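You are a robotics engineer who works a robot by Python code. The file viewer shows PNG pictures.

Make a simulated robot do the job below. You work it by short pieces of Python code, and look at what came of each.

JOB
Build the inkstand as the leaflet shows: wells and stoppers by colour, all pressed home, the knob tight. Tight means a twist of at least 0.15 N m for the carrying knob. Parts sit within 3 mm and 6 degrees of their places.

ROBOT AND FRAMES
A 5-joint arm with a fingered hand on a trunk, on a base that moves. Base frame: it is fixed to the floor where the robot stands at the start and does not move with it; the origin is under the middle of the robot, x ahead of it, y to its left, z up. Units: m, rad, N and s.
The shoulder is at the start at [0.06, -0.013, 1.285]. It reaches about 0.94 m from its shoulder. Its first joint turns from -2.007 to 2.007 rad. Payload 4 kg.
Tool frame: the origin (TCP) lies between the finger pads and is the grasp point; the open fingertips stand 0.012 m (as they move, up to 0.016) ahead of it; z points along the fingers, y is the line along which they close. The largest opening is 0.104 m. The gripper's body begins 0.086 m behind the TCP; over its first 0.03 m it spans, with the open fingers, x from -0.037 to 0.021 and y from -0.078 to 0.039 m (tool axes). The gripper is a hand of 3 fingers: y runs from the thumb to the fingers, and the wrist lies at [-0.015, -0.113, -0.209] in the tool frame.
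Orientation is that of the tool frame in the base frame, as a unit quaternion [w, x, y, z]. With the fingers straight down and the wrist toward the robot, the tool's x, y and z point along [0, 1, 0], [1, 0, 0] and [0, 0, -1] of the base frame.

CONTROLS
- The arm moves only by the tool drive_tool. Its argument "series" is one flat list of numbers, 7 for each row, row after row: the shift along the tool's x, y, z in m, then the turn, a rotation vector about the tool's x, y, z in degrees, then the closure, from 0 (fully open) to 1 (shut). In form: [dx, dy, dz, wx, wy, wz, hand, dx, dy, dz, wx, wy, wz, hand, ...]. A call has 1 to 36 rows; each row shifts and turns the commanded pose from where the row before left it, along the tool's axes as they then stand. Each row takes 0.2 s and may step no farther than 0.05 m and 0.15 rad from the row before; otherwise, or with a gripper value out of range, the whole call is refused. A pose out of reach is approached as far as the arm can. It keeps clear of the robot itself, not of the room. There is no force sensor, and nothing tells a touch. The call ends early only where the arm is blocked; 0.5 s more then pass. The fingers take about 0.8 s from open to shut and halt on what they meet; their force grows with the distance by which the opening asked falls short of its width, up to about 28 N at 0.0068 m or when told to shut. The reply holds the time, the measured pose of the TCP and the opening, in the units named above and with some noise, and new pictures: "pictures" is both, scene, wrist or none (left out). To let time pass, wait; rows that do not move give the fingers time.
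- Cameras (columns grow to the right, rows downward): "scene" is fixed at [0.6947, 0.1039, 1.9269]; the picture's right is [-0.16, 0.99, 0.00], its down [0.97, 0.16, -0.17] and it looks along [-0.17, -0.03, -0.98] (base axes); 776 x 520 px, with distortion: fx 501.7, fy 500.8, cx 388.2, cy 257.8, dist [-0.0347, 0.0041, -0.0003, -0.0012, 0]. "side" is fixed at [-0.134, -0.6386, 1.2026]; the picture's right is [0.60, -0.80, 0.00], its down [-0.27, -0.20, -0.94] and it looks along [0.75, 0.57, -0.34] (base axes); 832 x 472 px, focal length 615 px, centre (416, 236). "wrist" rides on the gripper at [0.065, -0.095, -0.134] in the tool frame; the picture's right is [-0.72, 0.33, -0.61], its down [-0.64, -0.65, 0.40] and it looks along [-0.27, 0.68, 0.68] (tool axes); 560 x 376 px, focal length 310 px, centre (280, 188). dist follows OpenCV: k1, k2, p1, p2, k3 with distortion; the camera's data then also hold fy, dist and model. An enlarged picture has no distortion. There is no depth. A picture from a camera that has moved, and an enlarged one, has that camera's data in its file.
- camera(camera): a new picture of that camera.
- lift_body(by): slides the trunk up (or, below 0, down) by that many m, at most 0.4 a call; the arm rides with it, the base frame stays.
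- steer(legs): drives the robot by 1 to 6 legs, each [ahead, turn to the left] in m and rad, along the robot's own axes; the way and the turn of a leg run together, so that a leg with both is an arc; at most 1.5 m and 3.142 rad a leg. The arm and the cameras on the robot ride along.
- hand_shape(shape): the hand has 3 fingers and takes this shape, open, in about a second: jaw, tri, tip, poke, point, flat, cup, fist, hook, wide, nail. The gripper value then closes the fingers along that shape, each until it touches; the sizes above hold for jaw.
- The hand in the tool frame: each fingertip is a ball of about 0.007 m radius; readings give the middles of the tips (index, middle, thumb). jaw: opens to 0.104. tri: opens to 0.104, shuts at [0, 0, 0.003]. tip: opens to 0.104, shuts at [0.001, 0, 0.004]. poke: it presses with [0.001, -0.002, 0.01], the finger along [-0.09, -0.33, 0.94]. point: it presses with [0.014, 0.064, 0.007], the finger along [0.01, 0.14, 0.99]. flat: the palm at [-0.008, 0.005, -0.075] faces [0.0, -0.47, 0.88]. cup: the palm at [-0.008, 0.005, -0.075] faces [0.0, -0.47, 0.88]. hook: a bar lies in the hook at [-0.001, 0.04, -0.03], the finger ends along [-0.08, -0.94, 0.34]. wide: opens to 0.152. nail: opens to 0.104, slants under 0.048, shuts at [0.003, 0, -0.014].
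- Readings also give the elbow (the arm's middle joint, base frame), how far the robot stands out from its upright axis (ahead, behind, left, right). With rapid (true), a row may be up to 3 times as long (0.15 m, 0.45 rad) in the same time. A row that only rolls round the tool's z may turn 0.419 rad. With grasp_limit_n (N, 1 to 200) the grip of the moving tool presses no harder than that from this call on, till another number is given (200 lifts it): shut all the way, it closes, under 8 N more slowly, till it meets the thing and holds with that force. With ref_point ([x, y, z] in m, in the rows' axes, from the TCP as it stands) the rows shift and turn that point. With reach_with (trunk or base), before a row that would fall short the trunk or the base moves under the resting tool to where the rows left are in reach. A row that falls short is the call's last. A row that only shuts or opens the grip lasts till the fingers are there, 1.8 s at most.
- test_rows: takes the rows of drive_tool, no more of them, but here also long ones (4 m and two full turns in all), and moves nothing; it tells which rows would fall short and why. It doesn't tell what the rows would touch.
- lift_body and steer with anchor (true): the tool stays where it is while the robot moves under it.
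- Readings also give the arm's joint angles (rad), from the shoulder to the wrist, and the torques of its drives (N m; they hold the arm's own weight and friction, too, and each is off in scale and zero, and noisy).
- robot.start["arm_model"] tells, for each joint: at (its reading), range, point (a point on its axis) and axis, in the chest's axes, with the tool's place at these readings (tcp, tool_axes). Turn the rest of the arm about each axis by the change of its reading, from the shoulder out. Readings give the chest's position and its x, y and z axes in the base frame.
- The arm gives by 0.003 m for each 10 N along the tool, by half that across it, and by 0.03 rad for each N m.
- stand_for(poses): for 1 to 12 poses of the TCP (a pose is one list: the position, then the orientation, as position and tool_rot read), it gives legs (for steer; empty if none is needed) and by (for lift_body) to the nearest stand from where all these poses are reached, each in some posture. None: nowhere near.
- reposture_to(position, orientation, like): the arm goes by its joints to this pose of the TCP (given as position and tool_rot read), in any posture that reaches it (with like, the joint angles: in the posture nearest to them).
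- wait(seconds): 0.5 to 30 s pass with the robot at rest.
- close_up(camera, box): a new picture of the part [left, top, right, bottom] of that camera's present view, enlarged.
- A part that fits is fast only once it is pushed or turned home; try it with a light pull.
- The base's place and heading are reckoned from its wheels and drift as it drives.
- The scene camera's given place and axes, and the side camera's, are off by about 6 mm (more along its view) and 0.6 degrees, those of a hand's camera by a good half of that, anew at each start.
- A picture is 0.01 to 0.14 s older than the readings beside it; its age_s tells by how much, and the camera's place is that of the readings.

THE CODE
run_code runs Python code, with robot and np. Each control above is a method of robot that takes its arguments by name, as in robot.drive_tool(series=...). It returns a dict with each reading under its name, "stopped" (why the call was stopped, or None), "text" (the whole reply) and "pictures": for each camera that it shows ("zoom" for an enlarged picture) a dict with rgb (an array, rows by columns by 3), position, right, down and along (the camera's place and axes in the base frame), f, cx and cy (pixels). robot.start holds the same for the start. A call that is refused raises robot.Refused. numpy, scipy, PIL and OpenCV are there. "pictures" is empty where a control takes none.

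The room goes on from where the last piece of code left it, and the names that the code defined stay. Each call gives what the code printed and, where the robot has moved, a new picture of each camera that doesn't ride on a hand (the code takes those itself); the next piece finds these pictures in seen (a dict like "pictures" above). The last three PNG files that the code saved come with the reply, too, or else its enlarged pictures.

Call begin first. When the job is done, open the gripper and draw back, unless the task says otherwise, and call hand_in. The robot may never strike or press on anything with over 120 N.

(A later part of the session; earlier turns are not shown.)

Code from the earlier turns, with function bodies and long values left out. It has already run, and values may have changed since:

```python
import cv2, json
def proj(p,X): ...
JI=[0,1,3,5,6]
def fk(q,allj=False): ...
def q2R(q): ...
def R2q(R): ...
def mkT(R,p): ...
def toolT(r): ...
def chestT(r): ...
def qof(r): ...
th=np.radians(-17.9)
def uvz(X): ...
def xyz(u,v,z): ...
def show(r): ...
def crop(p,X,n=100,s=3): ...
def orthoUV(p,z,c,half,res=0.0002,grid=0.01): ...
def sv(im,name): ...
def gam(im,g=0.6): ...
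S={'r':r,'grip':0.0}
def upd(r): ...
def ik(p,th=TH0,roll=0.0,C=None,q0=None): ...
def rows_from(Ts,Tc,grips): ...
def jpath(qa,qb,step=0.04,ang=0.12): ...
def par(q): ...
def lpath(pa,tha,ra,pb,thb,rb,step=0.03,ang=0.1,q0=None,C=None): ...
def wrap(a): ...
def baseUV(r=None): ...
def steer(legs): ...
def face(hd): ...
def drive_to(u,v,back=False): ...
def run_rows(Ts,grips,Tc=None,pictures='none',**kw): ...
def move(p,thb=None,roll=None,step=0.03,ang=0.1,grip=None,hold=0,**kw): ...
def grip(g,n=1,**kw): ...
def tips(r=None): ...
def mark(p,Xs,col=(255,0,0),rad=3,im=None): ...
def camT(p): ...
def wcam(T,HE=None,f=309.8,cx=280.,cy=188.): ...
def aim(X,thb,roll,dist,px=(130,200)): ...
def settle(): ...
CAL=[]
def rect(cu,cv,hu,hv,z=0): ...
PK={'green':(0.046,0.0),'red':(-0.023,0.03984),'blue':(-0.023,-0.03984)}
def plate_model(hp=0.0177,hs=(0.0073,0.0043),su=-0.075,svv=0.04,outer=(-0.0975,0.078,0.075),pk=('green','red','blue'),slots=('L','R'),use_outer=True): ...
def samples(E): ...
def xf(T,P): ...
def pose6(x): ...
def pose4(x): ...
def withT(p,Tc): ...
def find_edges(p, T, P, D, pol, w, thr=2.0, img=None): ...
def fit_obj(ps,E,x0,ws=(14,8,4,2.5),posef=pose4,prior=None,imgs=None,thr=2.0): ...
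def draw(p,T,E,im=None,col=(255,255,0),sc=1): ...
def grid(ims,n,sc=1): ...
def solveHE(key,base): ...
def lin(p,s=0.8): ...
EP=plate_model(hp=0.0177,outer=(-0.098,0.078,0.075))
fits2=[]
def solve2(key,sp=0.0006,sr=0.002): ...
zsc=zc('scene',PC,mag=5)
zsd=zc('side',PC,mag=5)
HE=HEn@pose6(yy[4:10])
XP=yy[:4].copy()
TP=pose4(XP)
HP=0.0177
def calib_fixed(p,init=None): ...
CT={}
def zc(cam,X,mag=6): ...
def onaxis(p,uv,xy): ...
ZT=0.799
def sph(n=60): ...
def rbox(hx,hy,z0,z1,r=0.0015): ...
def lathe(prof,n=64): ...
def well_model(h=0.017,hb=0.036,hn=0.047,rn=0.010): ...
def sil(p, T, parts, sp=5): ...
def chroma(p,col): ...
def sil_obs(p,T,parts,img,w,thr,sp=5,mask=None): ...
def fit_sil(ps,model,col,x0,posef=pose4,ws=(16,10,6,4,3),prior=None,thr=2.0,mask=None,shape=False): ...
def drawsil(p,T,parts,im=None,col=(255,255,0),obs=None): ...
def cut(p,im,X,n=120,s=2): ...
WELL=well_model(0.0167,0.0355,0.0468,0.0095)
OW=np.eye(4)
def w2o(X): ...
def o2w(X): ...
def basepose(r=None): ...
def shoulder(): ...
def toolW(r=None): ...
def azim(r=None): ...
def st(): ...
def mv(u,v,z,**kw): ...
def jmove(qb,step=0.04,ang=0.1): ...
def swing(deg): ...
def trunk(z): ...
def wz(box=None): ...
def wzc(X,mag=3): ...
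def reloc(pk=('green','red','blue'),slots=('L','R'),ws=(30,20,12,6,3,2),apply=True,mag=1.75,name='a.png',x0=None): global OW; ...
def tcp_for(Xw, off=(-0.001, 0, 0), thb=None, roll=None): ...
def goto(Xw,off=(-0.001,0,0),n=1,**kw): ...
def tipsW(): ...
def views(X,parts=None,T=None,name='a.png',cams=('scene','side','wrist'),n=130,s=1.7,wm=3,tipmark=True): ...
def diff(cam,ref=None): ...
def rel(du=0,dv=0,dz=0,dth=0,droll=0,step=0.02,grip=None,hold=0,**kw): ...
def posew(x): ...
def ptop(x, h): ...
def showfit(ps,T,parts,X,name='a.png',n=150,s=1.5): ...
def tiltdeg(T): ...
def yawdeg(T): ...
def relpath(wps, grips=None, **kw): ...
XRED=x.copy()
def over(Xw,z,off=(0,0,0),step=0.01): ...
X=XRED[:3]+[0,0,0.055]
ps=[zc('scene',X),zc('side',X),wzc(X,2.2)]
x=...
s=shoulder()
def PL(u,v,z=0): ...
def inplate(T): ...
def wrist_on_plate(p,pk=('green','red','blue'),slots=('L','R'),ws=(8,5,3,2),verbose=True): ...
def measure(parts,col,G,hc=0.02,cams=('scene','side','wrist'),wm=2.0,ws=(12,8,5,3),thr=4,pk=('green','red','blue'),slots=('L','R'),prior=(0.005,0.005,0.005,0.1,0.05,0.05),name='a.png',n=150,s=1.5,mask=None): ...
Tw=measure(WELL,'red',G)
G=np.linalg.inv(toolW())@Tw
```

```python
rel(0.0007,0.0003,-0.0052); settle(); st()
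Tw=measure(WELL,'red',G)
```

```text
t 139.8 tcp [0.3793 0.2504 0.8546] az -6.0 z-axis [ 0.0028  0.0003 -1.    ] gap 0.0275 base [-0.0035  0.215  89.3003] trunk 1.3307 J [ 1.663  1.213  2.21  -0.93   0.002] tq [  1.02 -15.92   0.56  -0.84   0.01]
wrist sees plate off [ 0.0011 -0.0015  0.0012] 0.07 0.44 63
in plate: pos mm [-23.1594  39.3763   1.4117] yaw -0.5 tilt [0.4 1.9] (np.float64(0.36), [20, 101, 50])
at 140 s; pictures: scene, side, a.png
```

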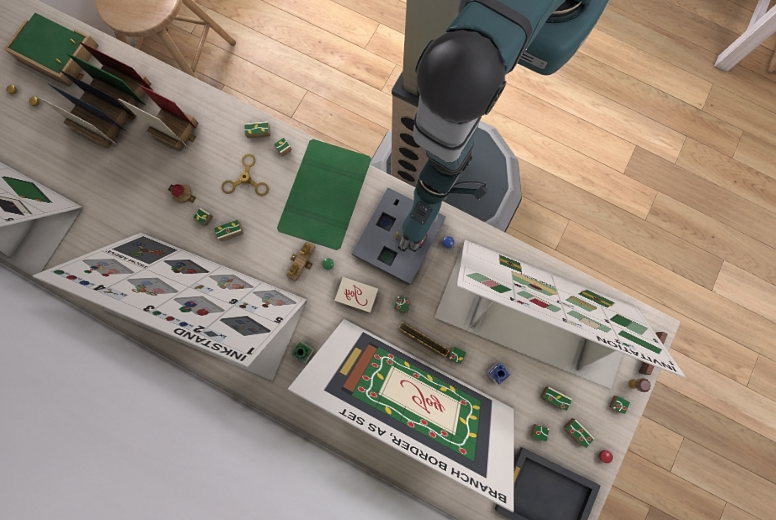

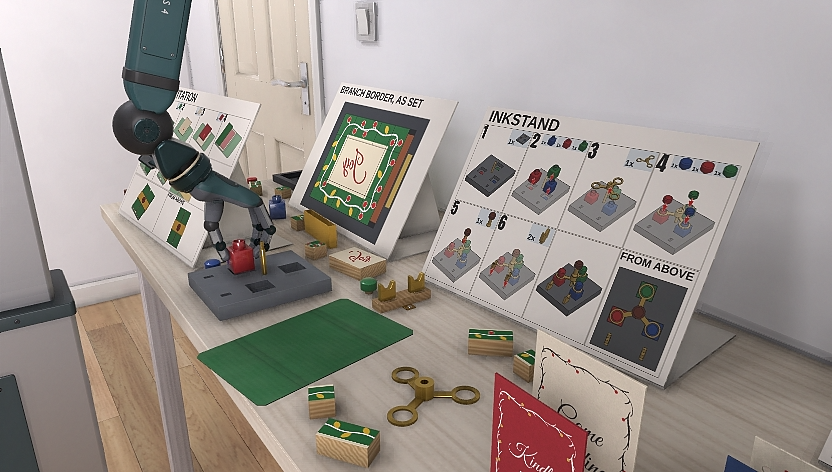

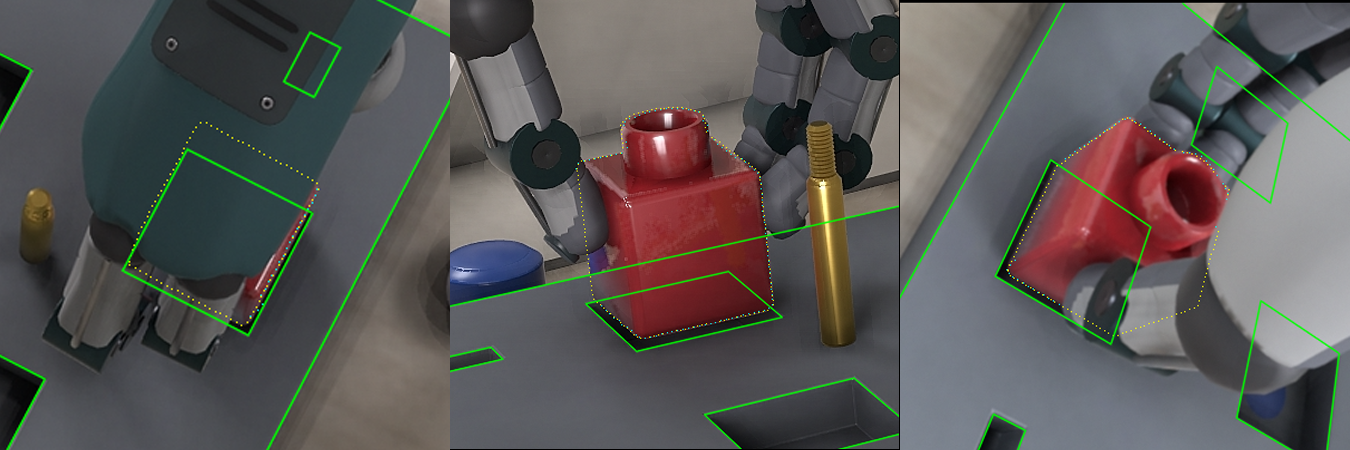

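```python
def jac(q):
    J=np.zeros((3,5)); p=fk(q)[:3,3]
    for i in range(5):
        d=np.zeros(5); d[i]=1e-5; J[:,i]=(fk(q+d)[:3,3]-p)/1e-5
    return J
def tq(r=None): return np.array((r or S['r'])['joint torques'])[JI]
def force(t0):
    # force on the tool from torque change (world U,V,z)
    J=jac(qof(S['r'])); w=np.array([1/0.4,1/0.6,1/0.4,1/0.12,1/0.08]); F=np.linalg.lstsq(J.T*w[:,None],-(tq()-t0)*w,rcond=None)[0]
    return uvz((OW@chestT(S['r']))[:3,:3]@F)
def down(steps,t0=None,fmax=25,dv=(0,0)):
    t0=tq() if t0 is None else t0; z0=toolW()[2,3]; c=0
    for d in steps:
        rel(dv[0],dv[1],-d); c+=d; F=force(t0); t=uvz(toolW()[:3,3])
        print('cmd %.1f got %.1f'%(c*1000,(z0-t[2])*1000),'uv',t[:2],'F',F.round(1),'gap',S['r']['finger_gap'])
        if F[2]>fmax or S['r']['stopped']: break
    return t0
t0=down([0.003,0.003,0.003,0.003],fmax=8)
Tw=measure(WELL,'red',G,mask=lambda X:X[2]>0.013)
```

```text
cmd 3.0 got 4.4 uv [0.3785 0.2508] F [-0.8 -0.2  1.4] gap 0.0275
cmd 6.0 got 6.8 uv [0.3807 0.251 ] F [-0.4 -0.4  0.3] gap 0.0275
cmd 9.0 got 9.5 uv [0.379  0.2511] F [-0.5 -0.6  0.5] gap 0.0275
cmd 12.0 got 14.0 uv [0.3792 0.2512] F [ 0.7 -0.4 -1.3] gap 0.0275
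wrist sees plate off [ 0.0009 -0.0015  0.0001] -0.00 0.55 63
in plate: pos mm [-22.8729  39.682  -11.6402] yaw -1.1 tilt [0.9 1.1] (np.float64(0.26), [4, 59, 32])
at 142 s; pictures: scene, side, a.png
```

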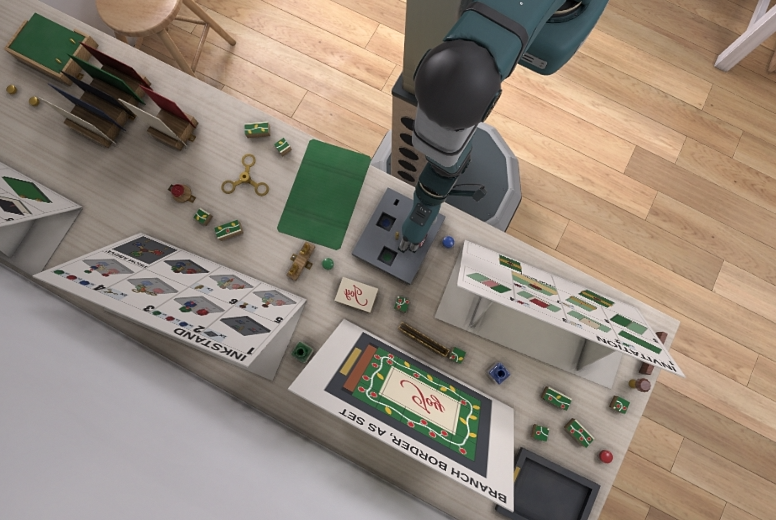

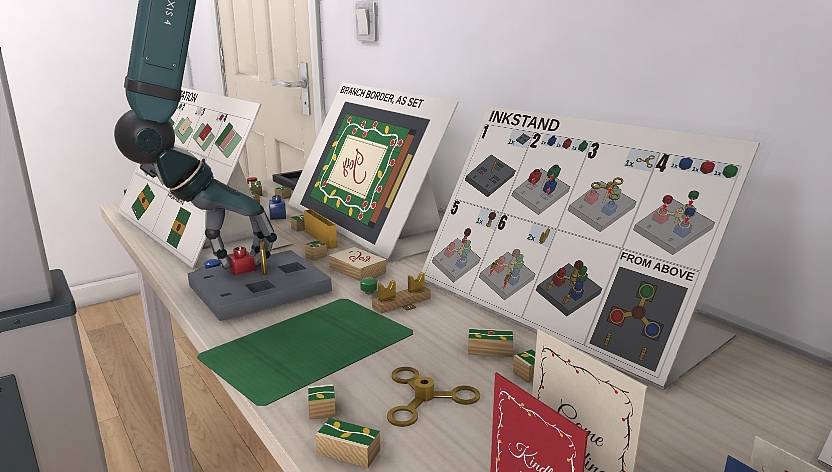

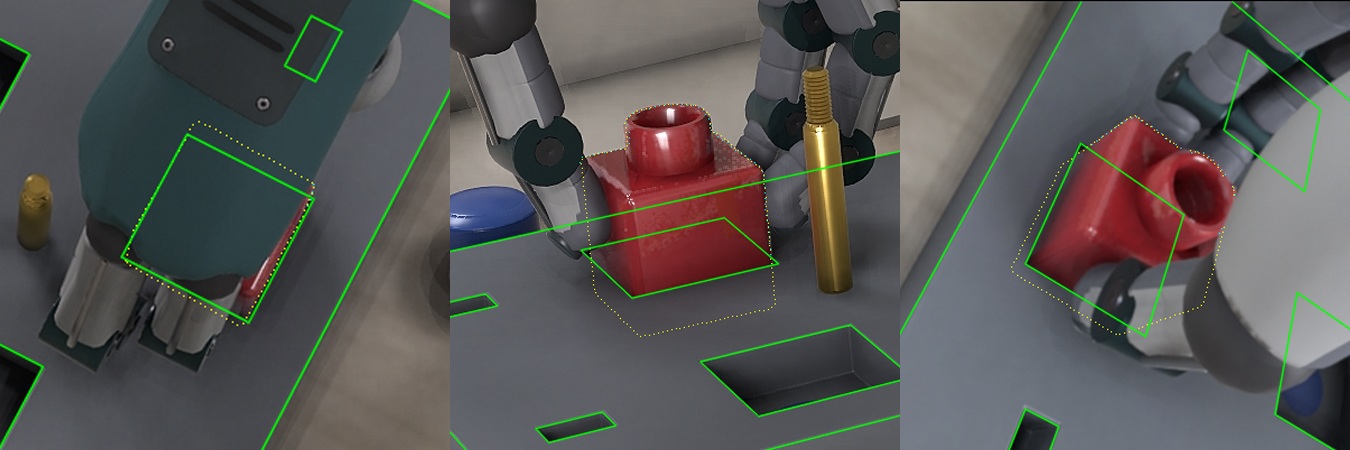

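```python
grip(1.0,1,grasp_limit_n=28)
down([0.0015]*7,t0=t0,fmax=20); print(S['r']['fingertips'])
Tw=measure(WELL,'red',G,mask=lambda X:X[2]>0.013)
```

```text
cmd 1.5 got 0.4 uv [0.3793 0.2508] F [ 0.8 -0.8  1.8] gap 0.0256
cmd 3.0 got 0.5 uv [0.3793 0.2506] F [0.3 1.  4.8] gap 0.0257
cmd 4.5 got 0.9 uv [0.3792 0.2508] F [-0.3 -3.6  8.1] gap 0.0263
cmd 6.0 got 1.4 uv [0.3797 0.2507] F [-0.5 -0.3 12.5] gap 0.0264
cmd 7.5 got 1.5 uv [0.3796 0.2513] F [-0.3 -4.7 14.3] gap 0.0263
cmd 9.0 got 1.8 uv [0.3799 0.2511] F [-2.3 -1.3 20.3] gap 0.0264
[[0.0086, 0.0188, 0.0038], [-0.0083, 0.0213, 0.0028], [0.0001, -0.0223, 0.0027]]
wrist sees plate off [ 0.0013 -0.0013 -0.0004] 0.09 0.54 59
in plate: pos mm [-23.1109  39.9593 -11.9342] yaw -0.1 tilt [0.9 1. ] (np.float64(0.3), [3, 63, 32])
at 145 s; pictures: scene, side, a.png
```

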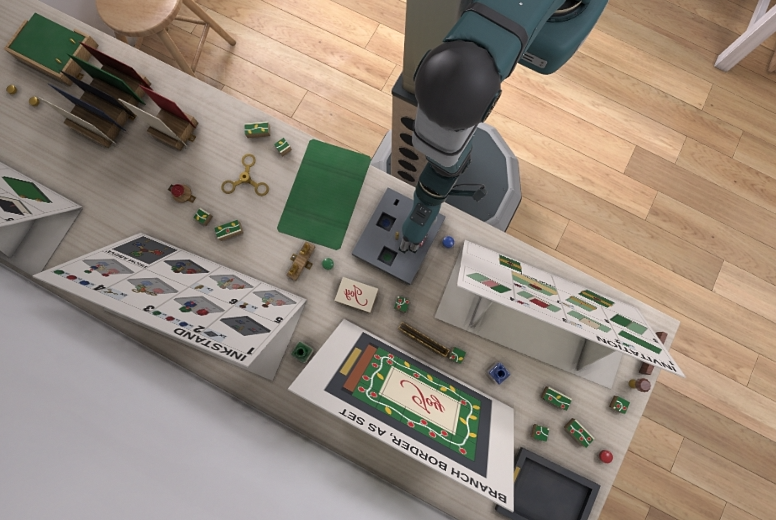

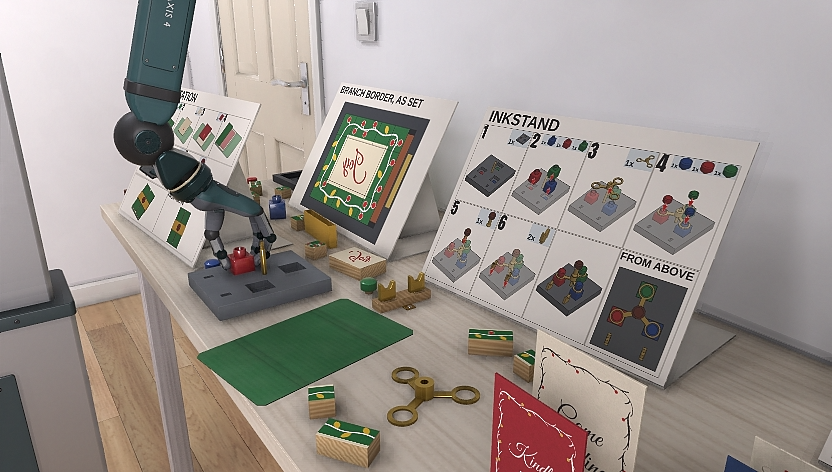

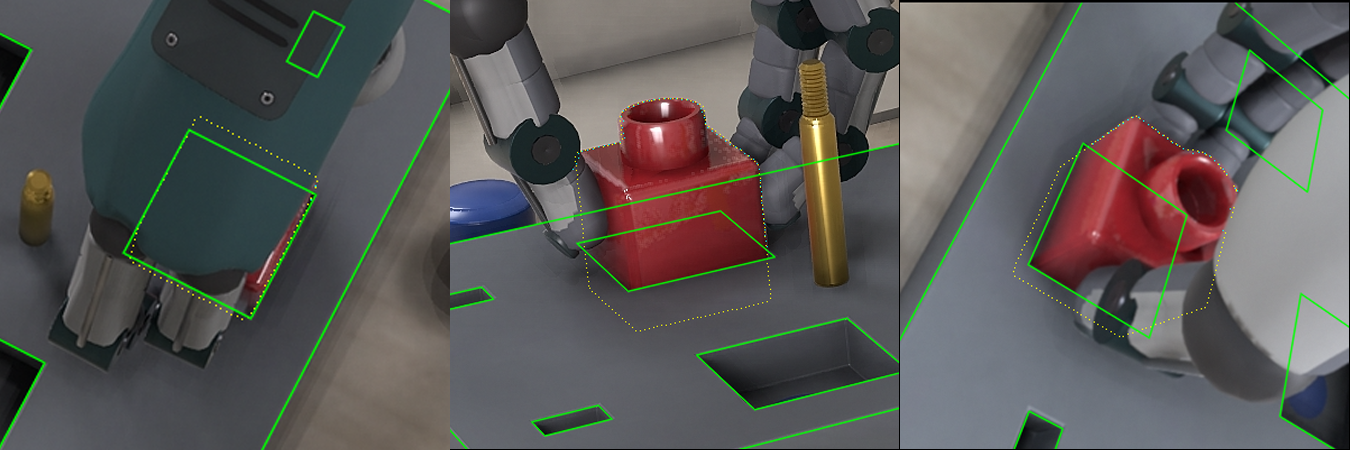

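```python
def pulltest(up0,gl=3,up=0.004):
    rel(0,0,up0); print('unloaded F',force(t0).round(1),uvz(toolW()[:3,3]))
    grip(1.0,2,grasp_limit_n=gl)
    for i in range(2): rel(0,0,up/2); print('pull F',force(t0).round(1),uvz(toolW()[:3,3]),S['r']['finger_gap'])
def check(parts,col,Tn,cams=('scene','side','wrist'),**kw):
    return measure(parts,col,np.linalg.inv(toolW())@Tn,cams=cams,**kw)
TRED=TP@mkT(np.eye(3),[*PK['red'],-0.012])
pulltest(0.008)
Tw=check(WELL,'red',TRED,mask=lambda X:X[2]>0.013)
```

```text
unloaded F [ 0.8 -3.6 -0.2] [0.3793 0.2531 0.8413]
pull F [ 0.5 -1.   0.1] [0.3793 0.2517 0.844 ] 0.0301
pull F [ 0.4 -0.8  0.2] [0.3793 0.2513 0.8456] 0.0304
wrist sees plate off [ 0.0009 -0.0009  0.0014] 0.16 0.37 58
in plate: pos mm [-23.6462  40.467   -8.5563] yaw -1.2 tilt [1.  2.3] (np.float64(0.33), [5, 60, 34])
at 148 s; pictures: scene, side, a.png
```

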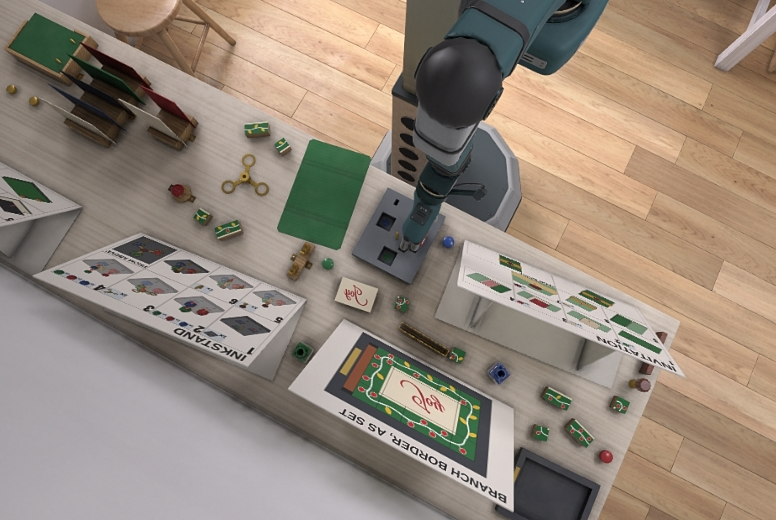

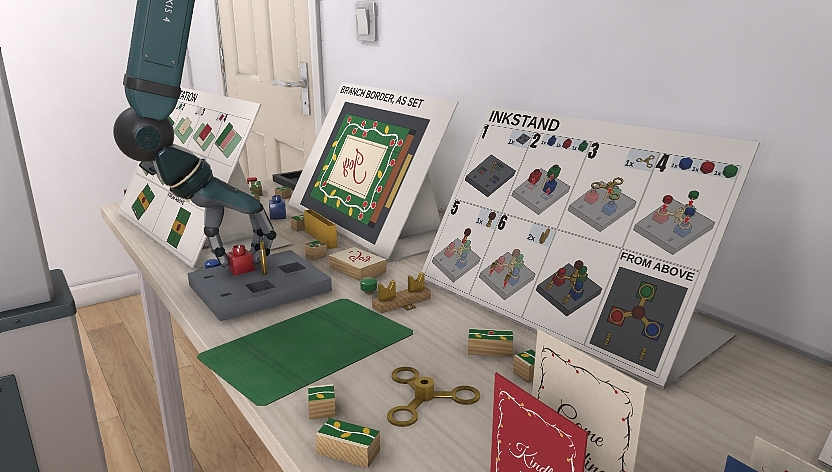

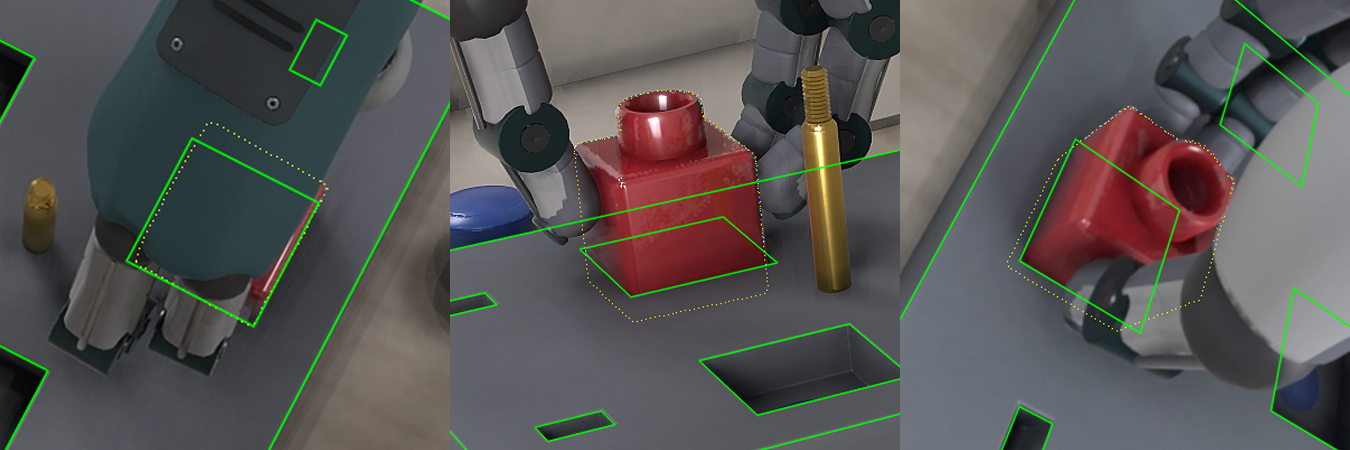

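```python
def disc(r): return [lathe([(r,0),(r,0.00001)])]
for key in ['red','blue','green']:
    ps=[withT(c,TP@np.linalg.inv(pose6(f[0]))@camT(c)) for c,f in zip(CAL,fits2)]
    # re-fit with the plate held level
    ps=[]
    for c in CAL:
        q=withT(c,c['T']@HE); ps.append(wrist_on_plate(q,verbose=False))
    use=[2,3,4,5] if key=='green' else [0,1,2,3,4,5,6,7]
    ps=[ps[i] for i in use]+[withT(zsc,CT['scene'])]
    x=fit_sil(ps,lambda x: disc(x[4]),key,[*PL(*PK[key],-0.012),0,0.009],shape=True,prior=[1,1,1,0.001,1],ws=(8,5,3),thr=1.0)
    print(key,inplate(pose4(x))[0]*1000,x[4],S['fit'])
# yoke hub size
Xy=xyz(0.4295,-0.1713,ZT); pz=zc('side',Xy+[0,0,0.01])
HUB=[lathe([(0.0105,0),(0.0105,0.019)])]
sv(drawsil(pz,pose4([*Xy,0]),HUB),'a.png')
print(onaxis(pz,proj(pz,Xy),Xy))
b=withT(zsd,CT['side']); im=draw(b,TP,[(a_,b_) for k in PK for a_,b_ in rect(*PK[k],HP,HP,-0.012)]); sv(cut(b,im,PL(0.01,0,0),200,3)[300:900],'b.png')
```

```text
red [-22.9478  39.9708 -11.6697] 0.008899880426943113 (np.float64(0.07), [27, 26, 24, 30, 23, 26, 28, 26, 25])
blue [-22.9543 -39.7809 -11.5053] 0.008855514380955108 (np.float64(0.07), [22, 21, 20, 25, 20, 24, 24, 21, 24])
green [ 46.1127   0.1235 -11.7853] 0.008814542888752984 (np.float64(0.07), [21, 23, 21, 20, 25])
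(np.float64(0.7990000000000002), array([-0.,  0.]))
at 148 s; pictures: a.png, b.png
```

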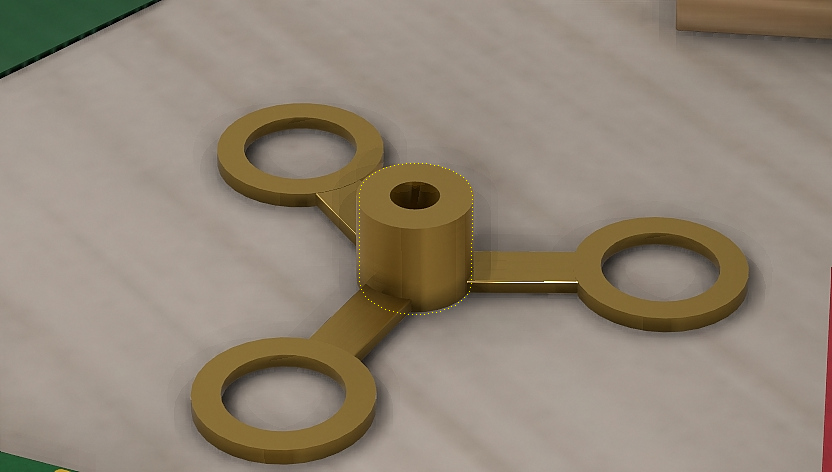

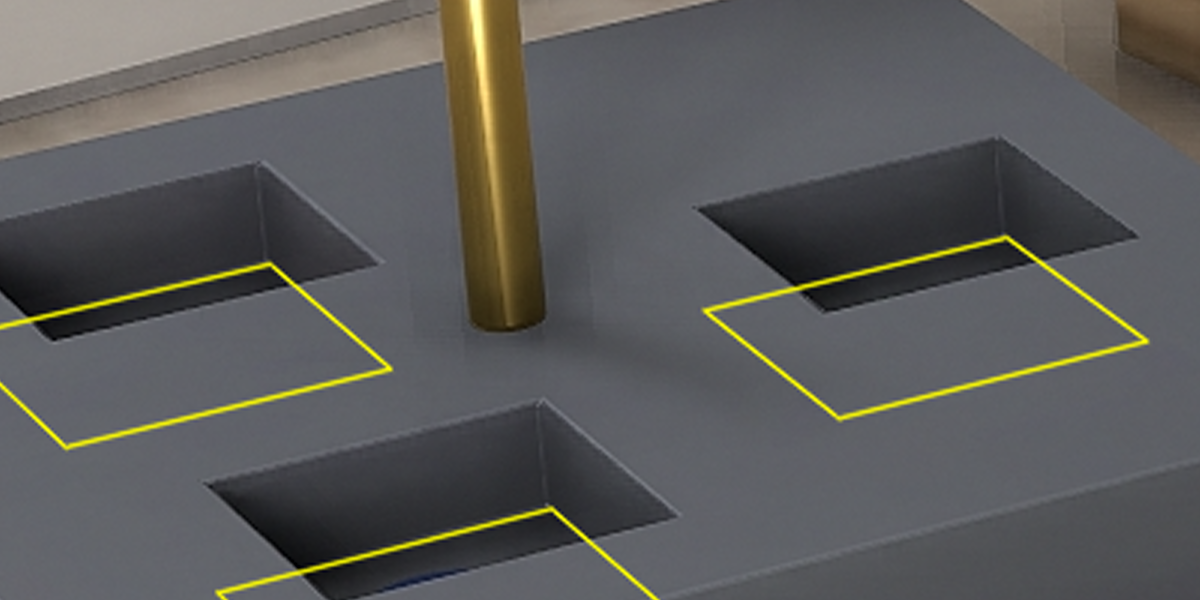

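```python
grip(1.0,2,grasp_limit_n=28); rel(0.0003,-0.0005,-0.003)
down([0.002]*9,t0=t0,fmax=30); settle()
Tw=check(WELL,'red',TRED,mask=lambda X:X[2]>0.013)
z=toolW()[2,3]; F=force(t0); print(F)
pulltest(F[2]*0.0003+0.001)
Tw=check(WELL,'red',TRED,mask=lambda X:X[2]>0.013)
```

```text
cmd 2.0 got 0.2 uv [0.3799 0.2511] F [-1.5 -2.5  2.9] gap 0.0259
cmd 4.0 got 1.4 uv [0.3799 0.252 ] F [ 0.4 -1.3  7.2] gap 0.0259
cmd 6.0 got 1.6 uv [0.3801 0.2521] F [-2.2 -3.6 13.2] gap 0.0258
cmd 8.0 got 1.6 uv [0.3796 0.2513] F [-1.8 -1.5 18.5] gap 0.0262
cmd 10.0 got 1.9 uv [0.3797 0.2513] F [-1.8 -0.6 21.9] gap 0.0259
cmd 12.0 got 2.8 uv [0.3802 0.2524] F [-1.7 -2.9 26.8] gap 0.0261
cmd 14.0 got 3.3 uv [0.3804 0.2523] F [-3.2 -0.8 33.5] gap 0.0271
wrist sees plate off [ 0.0017 -0.001   0.0006] 0.01 0.5 60
in plate: pos mm [-22.7033  40.2816 -11.9425] yaw -1.3 tilt [1.  0.8] (np.float64(0.4), [3, 63, 29])
[-2.0225 -0.6108 30.3353]
unloaded F [-0.5 -1.3  7.4] [0.3795 0.2516 0.8396]
pull F [ 1.2 -0.6  4.5] [0.38   0.2523 0.8394] 0.03
pull F [ 1.1 -0.9 -0.7] [0.3793 0.2513 0.8421] 0.0304
wrist sees plate off [ 0.0015 -0.0009  0.0007] -0.01 0.47 56
in plate: pos mm [-23.7412  40.5269 -11.7251] yaw -0.7 tilt [0.2 0.4] (np.float64(0.26), [4, 61, 33])
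at 155 s; pictures: scene, side, a.png
```

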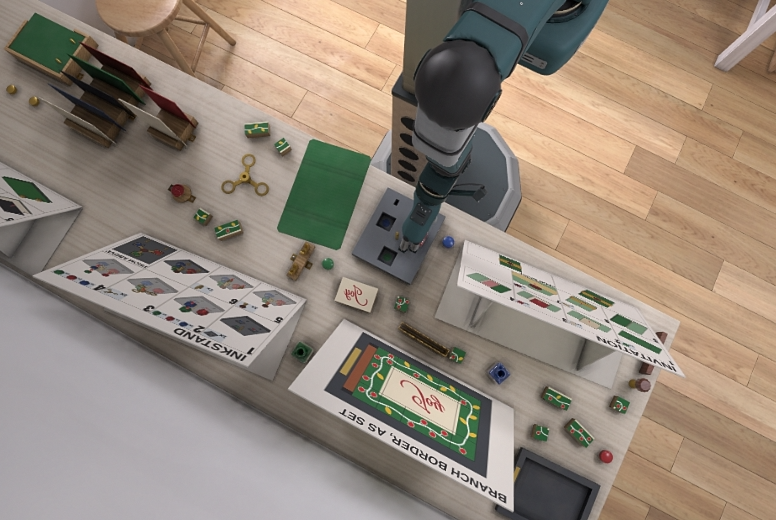

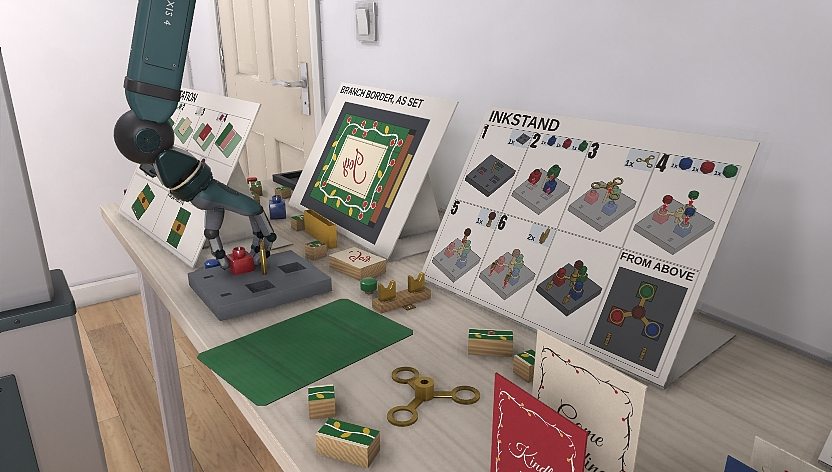

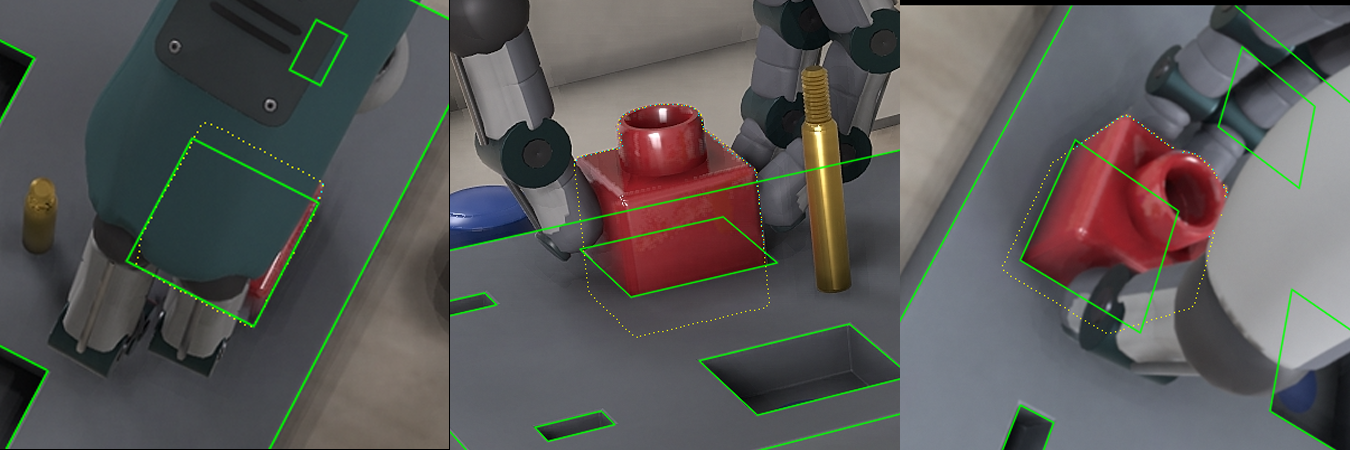

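```python
rel(0,0,0.003); print(force(t0))
Tw=check(WELL,'red',TRED,mask=lambda X:X[2]>0.013)
```

```text
[ 0.4    -0.5258  1.7678]
wrist sees plate off [ 0.0009 -0.0017  0.0008] -0.03 0.48 63
in plate: pos mm [-22.1579  39.8423 -10.0903] yaw -6.3 tilt [-1.6  1. ] (np.float64(0.5), [0, 44, 36])
at 156 s; pictures: scene, side, a.png
```

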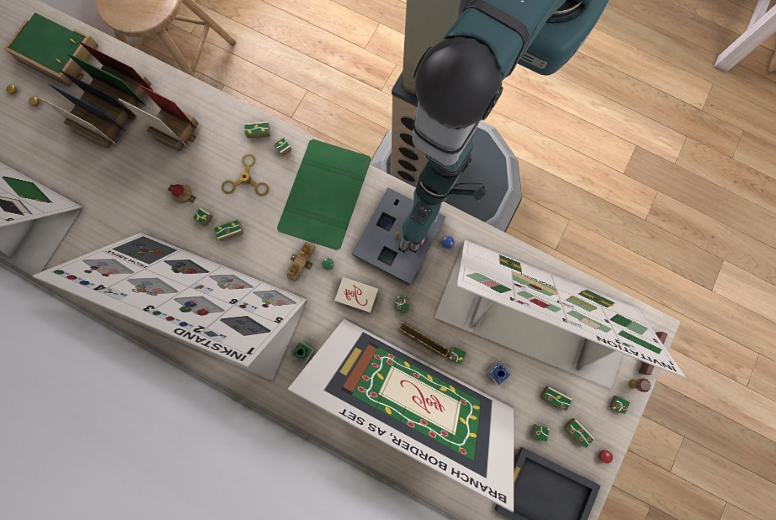

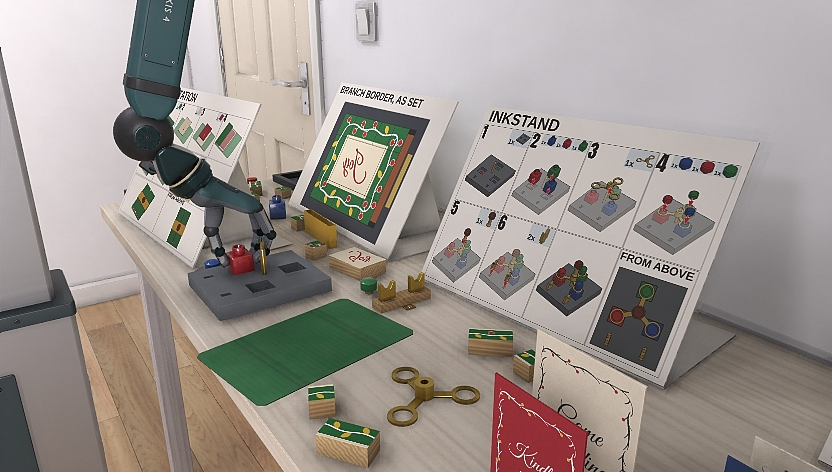

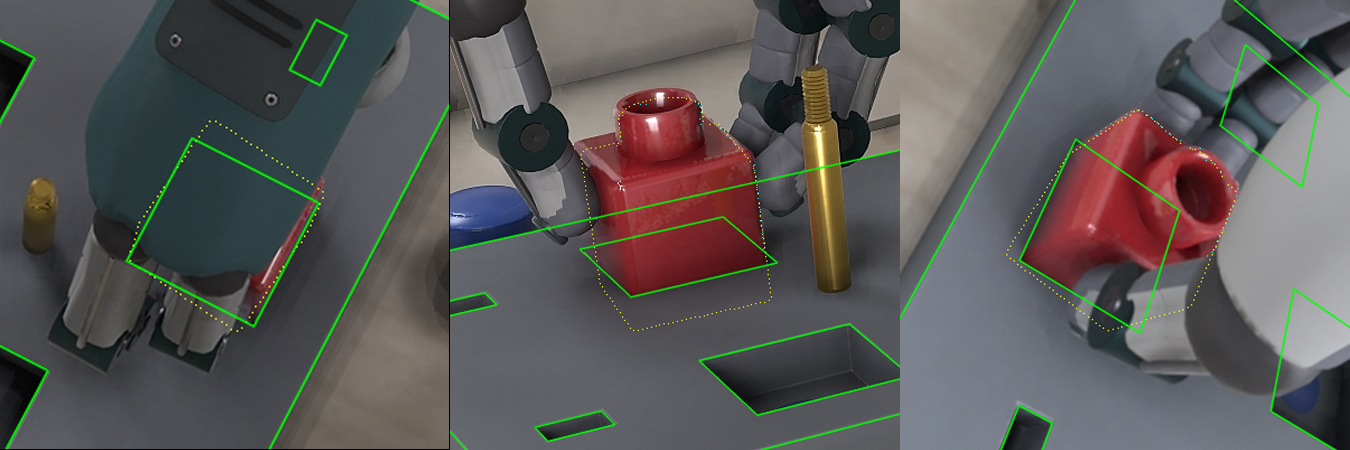

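```python
grip(1.0,1,grasp_limit_n=15); down([0.003,0.002,0.002,0.002],t0=t0,fmax=9); rel(0,0,0.003)
grip(0.55,2); rel(0,0,0.07,step=0.015); mv(0.34,0.19,0.97); settle(); st()
Tw=check(WELL,'red',TRED,mask=lambda X:X[2]>0.013,pk=('green','blue'))
Xg=xyz(0.72,0.14,ZT); pz=zc('scene',Xg); sv(gam(orthoUV(pz,ZT+0.0355,uvz(Xg),0.07,0.00025)),'b.png')
```

```text
cmd 3.0 got 2.8 uv [0.3785 0.2511] F [-0.2 -0.   1.4] gap 0.0277
cmd 5.0 got 3.1 uv [0.379  0.2515] F [-0.6 -1.3  4.4] gap 0.0277
cmd 7.0 got 3.5 uv [0.3791 0.2514] F [ 0.3 -1.   5.6] gap 0.0277
cmd 9.0 got 4.7 uv [0.3795 0.2519] F [ 0.9  0.  10.5] gap 0.0282
t 164.0 tcp [0.3407 0.1896 0.9713] az -16.4 z-axis [ 0.0001 -0.0028 -1.    ] gap 0.0465 base [-0.0029  0.2148 89.3003] trunk 1.3303 J [ 1.848  0.819  2.52  -0.845 -0.005] tq [  0.61 -13.1   -0.11  -0.72   0.03]
wrist sees plate off [ 0.0008 -0.0007  0.0011] -0.01 0.16 128
in plate: pos mm [-23.4776  40.1116 -11.6977] yaw -1.6 tilt [ 0.2 -0.4] (np.float64(0.28), [39, 74, 40])
at 164 s; pictures: scene, side, a.png, b.png
```

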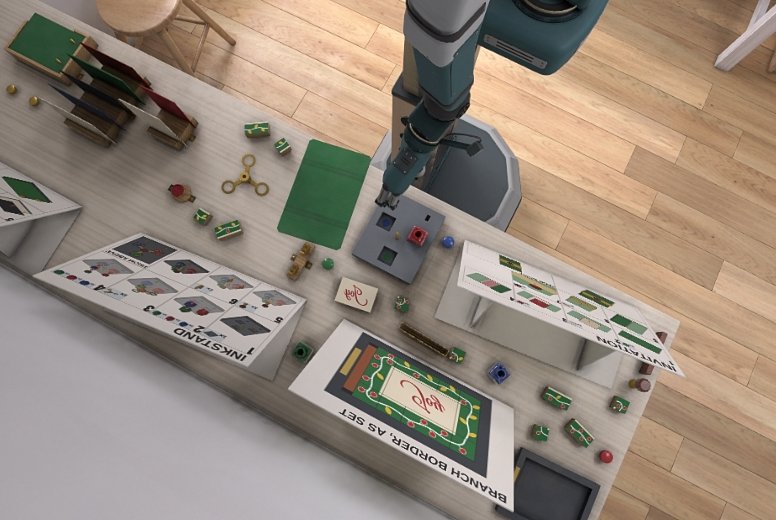

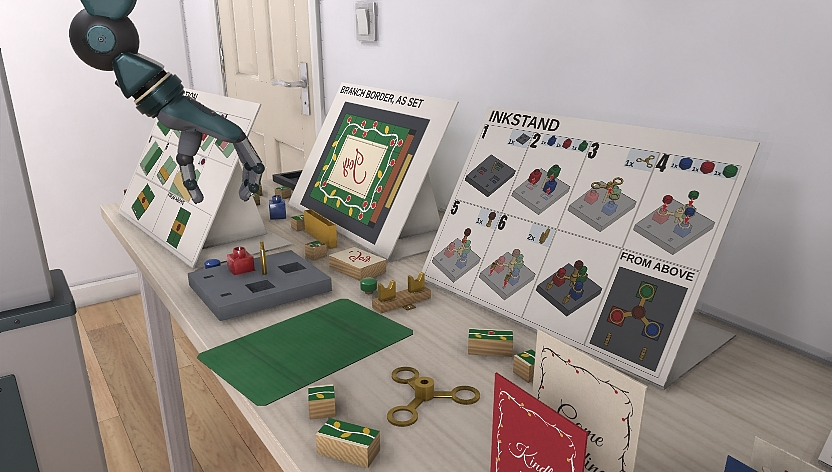

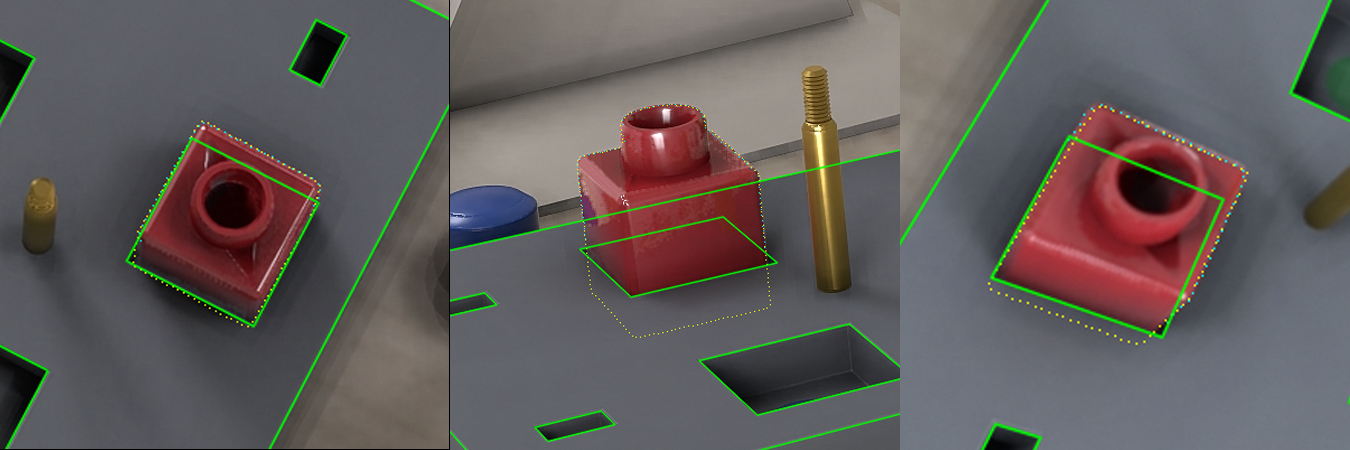

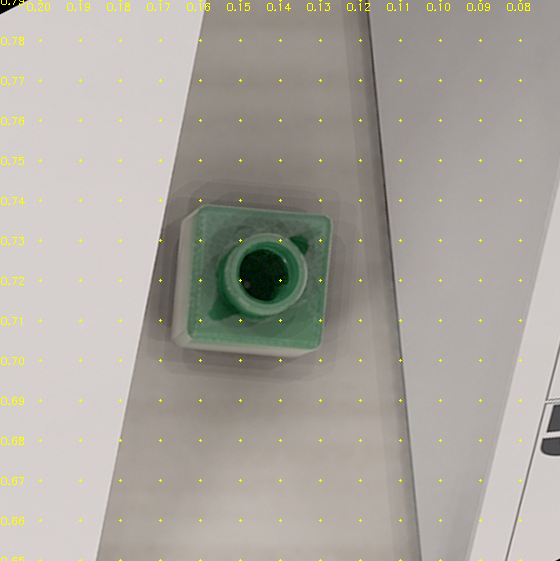

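```python
upd(robot.hand_shape(shape='tip')); S['grip']=0; grip(0.66,2)
mv(0.52,0.18,0.97); trunk(1.25); mv(0.60,0.165,0.90); settle(); st()
Xg=xyz(0.7205,0.145,ZT)
ps=[zc('scene',Xg),wzc(Xg+[0,0,0.025],3)]
x=fit_sil(ps[:1],WELL,'green',[*Xg,th-np.radians(4)],prior=[0.01,0.01,0.0005,0.1],ws=(10,6,4,3)); print(uvz(x[:3]),np.degrees(x[3]-th),S['fit']); o=S['obs']
x2=fit_sil(ps[1:],WELL,'green',x,prior=[0.01,0.01,0.0005,0.02],ws=(16,10,6,4,3)); print(uvz(x2[:3]),np.degrees(x2[3]-th),S['fit']); S['obs']=o+S['obs']
showfit(ps,pose4(x),WELL,Xg+[0,0,0.024],s=2); XG=x.copy()
```

```text
t 171.6 tcp [0.5992 0.1652 0.9017] az -12.0 z-axis [ 0.0011  0.0043 -1.    ] gap 0.0357 base [-0.0039  0.2157 89.3003] trunk 1.25 J [ 1.765  0.979  1.684 -0.168  0.007] tq [  0.83 -19.29  -4.25  -0.79   0.04]
[0.7209 0.1452 0.799 ] -4.849041122552143 (np.float64(0.13), [42])
[0.724  0.1436 0.7981] -5.250237617889659 (np.float64(0.5), [72])
at 172 s; pictures: scene, side, a.png
```

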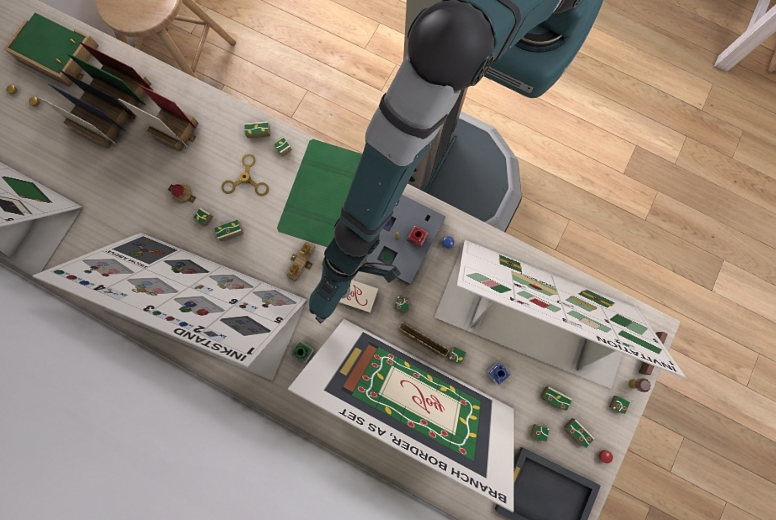

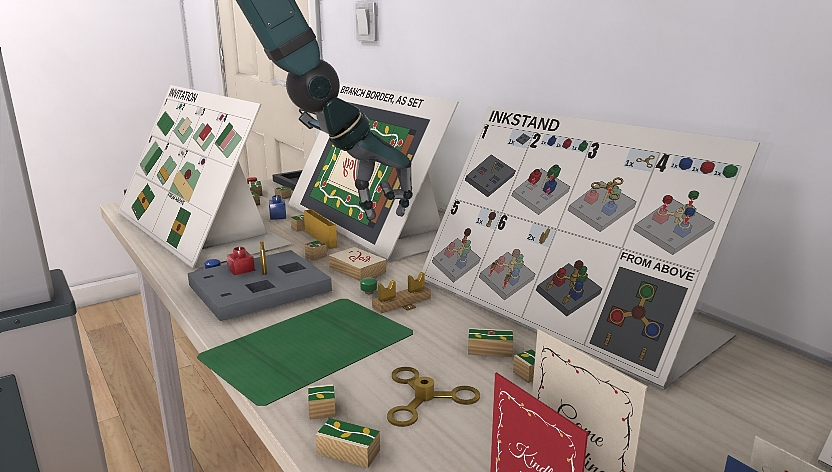

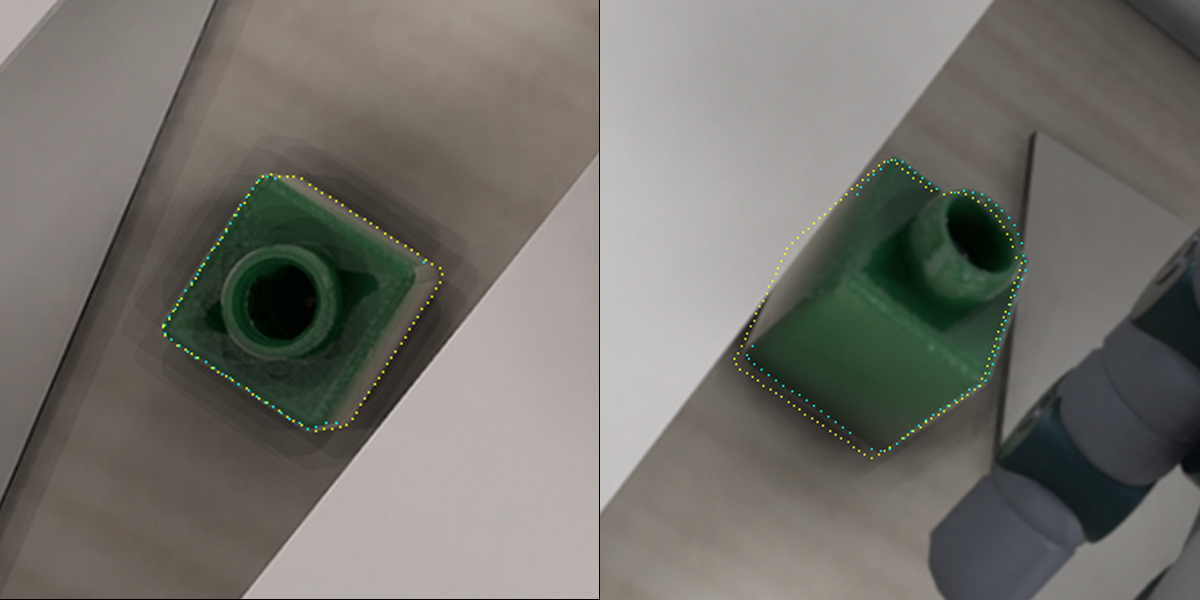

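```python
mv(0.67,0.153,0.89,step=0.02); XG[:2]=(x[:2]+x2[:2])/2
over(XG,0.872); settle(); st()
p=wzc(XG[:3]+[0,0,0.035],2.5)
x2=fit_sil([p],WELL,'green',XG,prior=[0.01,0.01,0.0005,0.02],ws=(16,10,6,4,3)); print(uvz(x2[:3]),np.degrees(x2[3]-th),S['fit'])
p2=zc('scene',XG[:3],4)
sv(grid([mark(p,tipsW(),im=drawsil(p,pose4(x2),WELL,obs=S['obs'][0])),mark(p2,tipsW(),im=drawsil(p2,pose4(XG),WELL))],2),'a.png')
```

```text
t 174.9 tcp [0.722  0.1454 0.87  ] az -11.3 z-axis [ 0.0028  0.0002 -1.    ] gap 0.0357 base [-0.0038  0.2156 89.3003] trunk 1.25 J [1.758 1.326 0.998 0.166 0.002] tq [  0.84 -23.24  -5.73  -0.75   0.01]
[0.721  0.1407 0.7989] -4.593327031087194 (np.float64(0.34), [20])
at 175 s; pictures: scene, side, a.png
```

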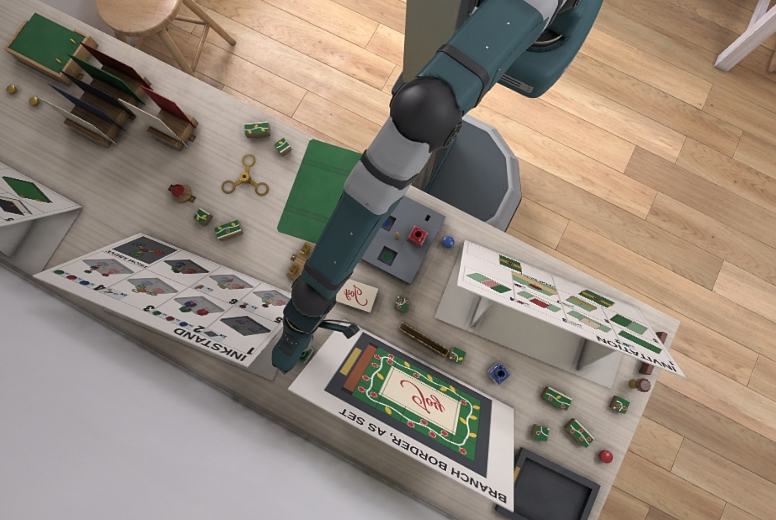

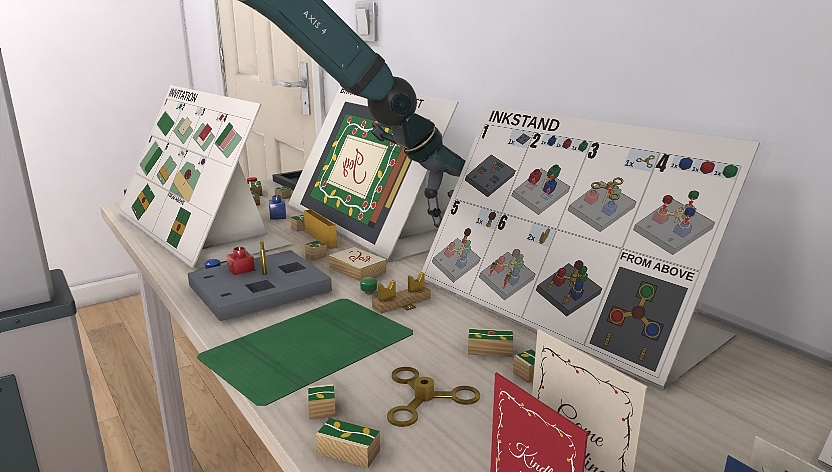

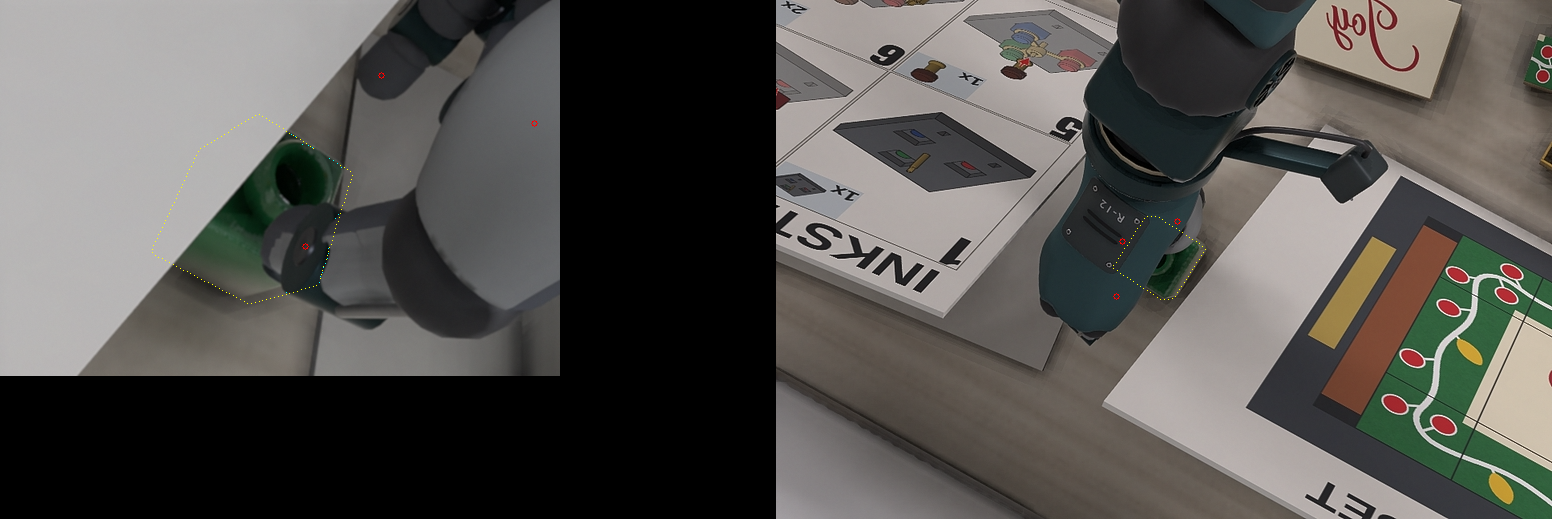

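```python
over(XG,0.8475,step=0.006); settle(); st()
p=wzc(XG[:3]+[0,0,0.043],4)
NECK=[lathe([(0.0095,0.0468),(0.0095,0.04681)])]; BORE=[lathe([(0.007,0.0468),(0.007,0.04681)])]
im=drawsil(p,pose4(XG),WELL); im=drawsil(p,pose4(XG),NECK,im); im=mark(p,tipsW(),im=im)
p2=zc('scene',XG[:3],6); im2=mark(p2,tipsW(),im=drawsil(p2,pose4(XG),NECK,drawsil(p2,pose4(XG),WELL)))
sv(grid([cv2.resize(gam(im,0.7),None,fx=1.5,fy=1.5),cut(p2,gam(im2,0.7),XG[:3],140,2)],2),'a.png')
```

```text
t 176.5 tcp [0.7229 0.1437 0.8486] az -11.5 z-axis [ 0.0015 -0.0013 -1.    ] gap 0.0357 base [-0.0037  0.2157 89.3003] trunk 1.25 J [1.759 1.389 0.941 0.161 0.   ] tq [  0.88 -23.1   -6.19  -0.68   0.01]
at 177 s; pictures: scene, side, a.png
```

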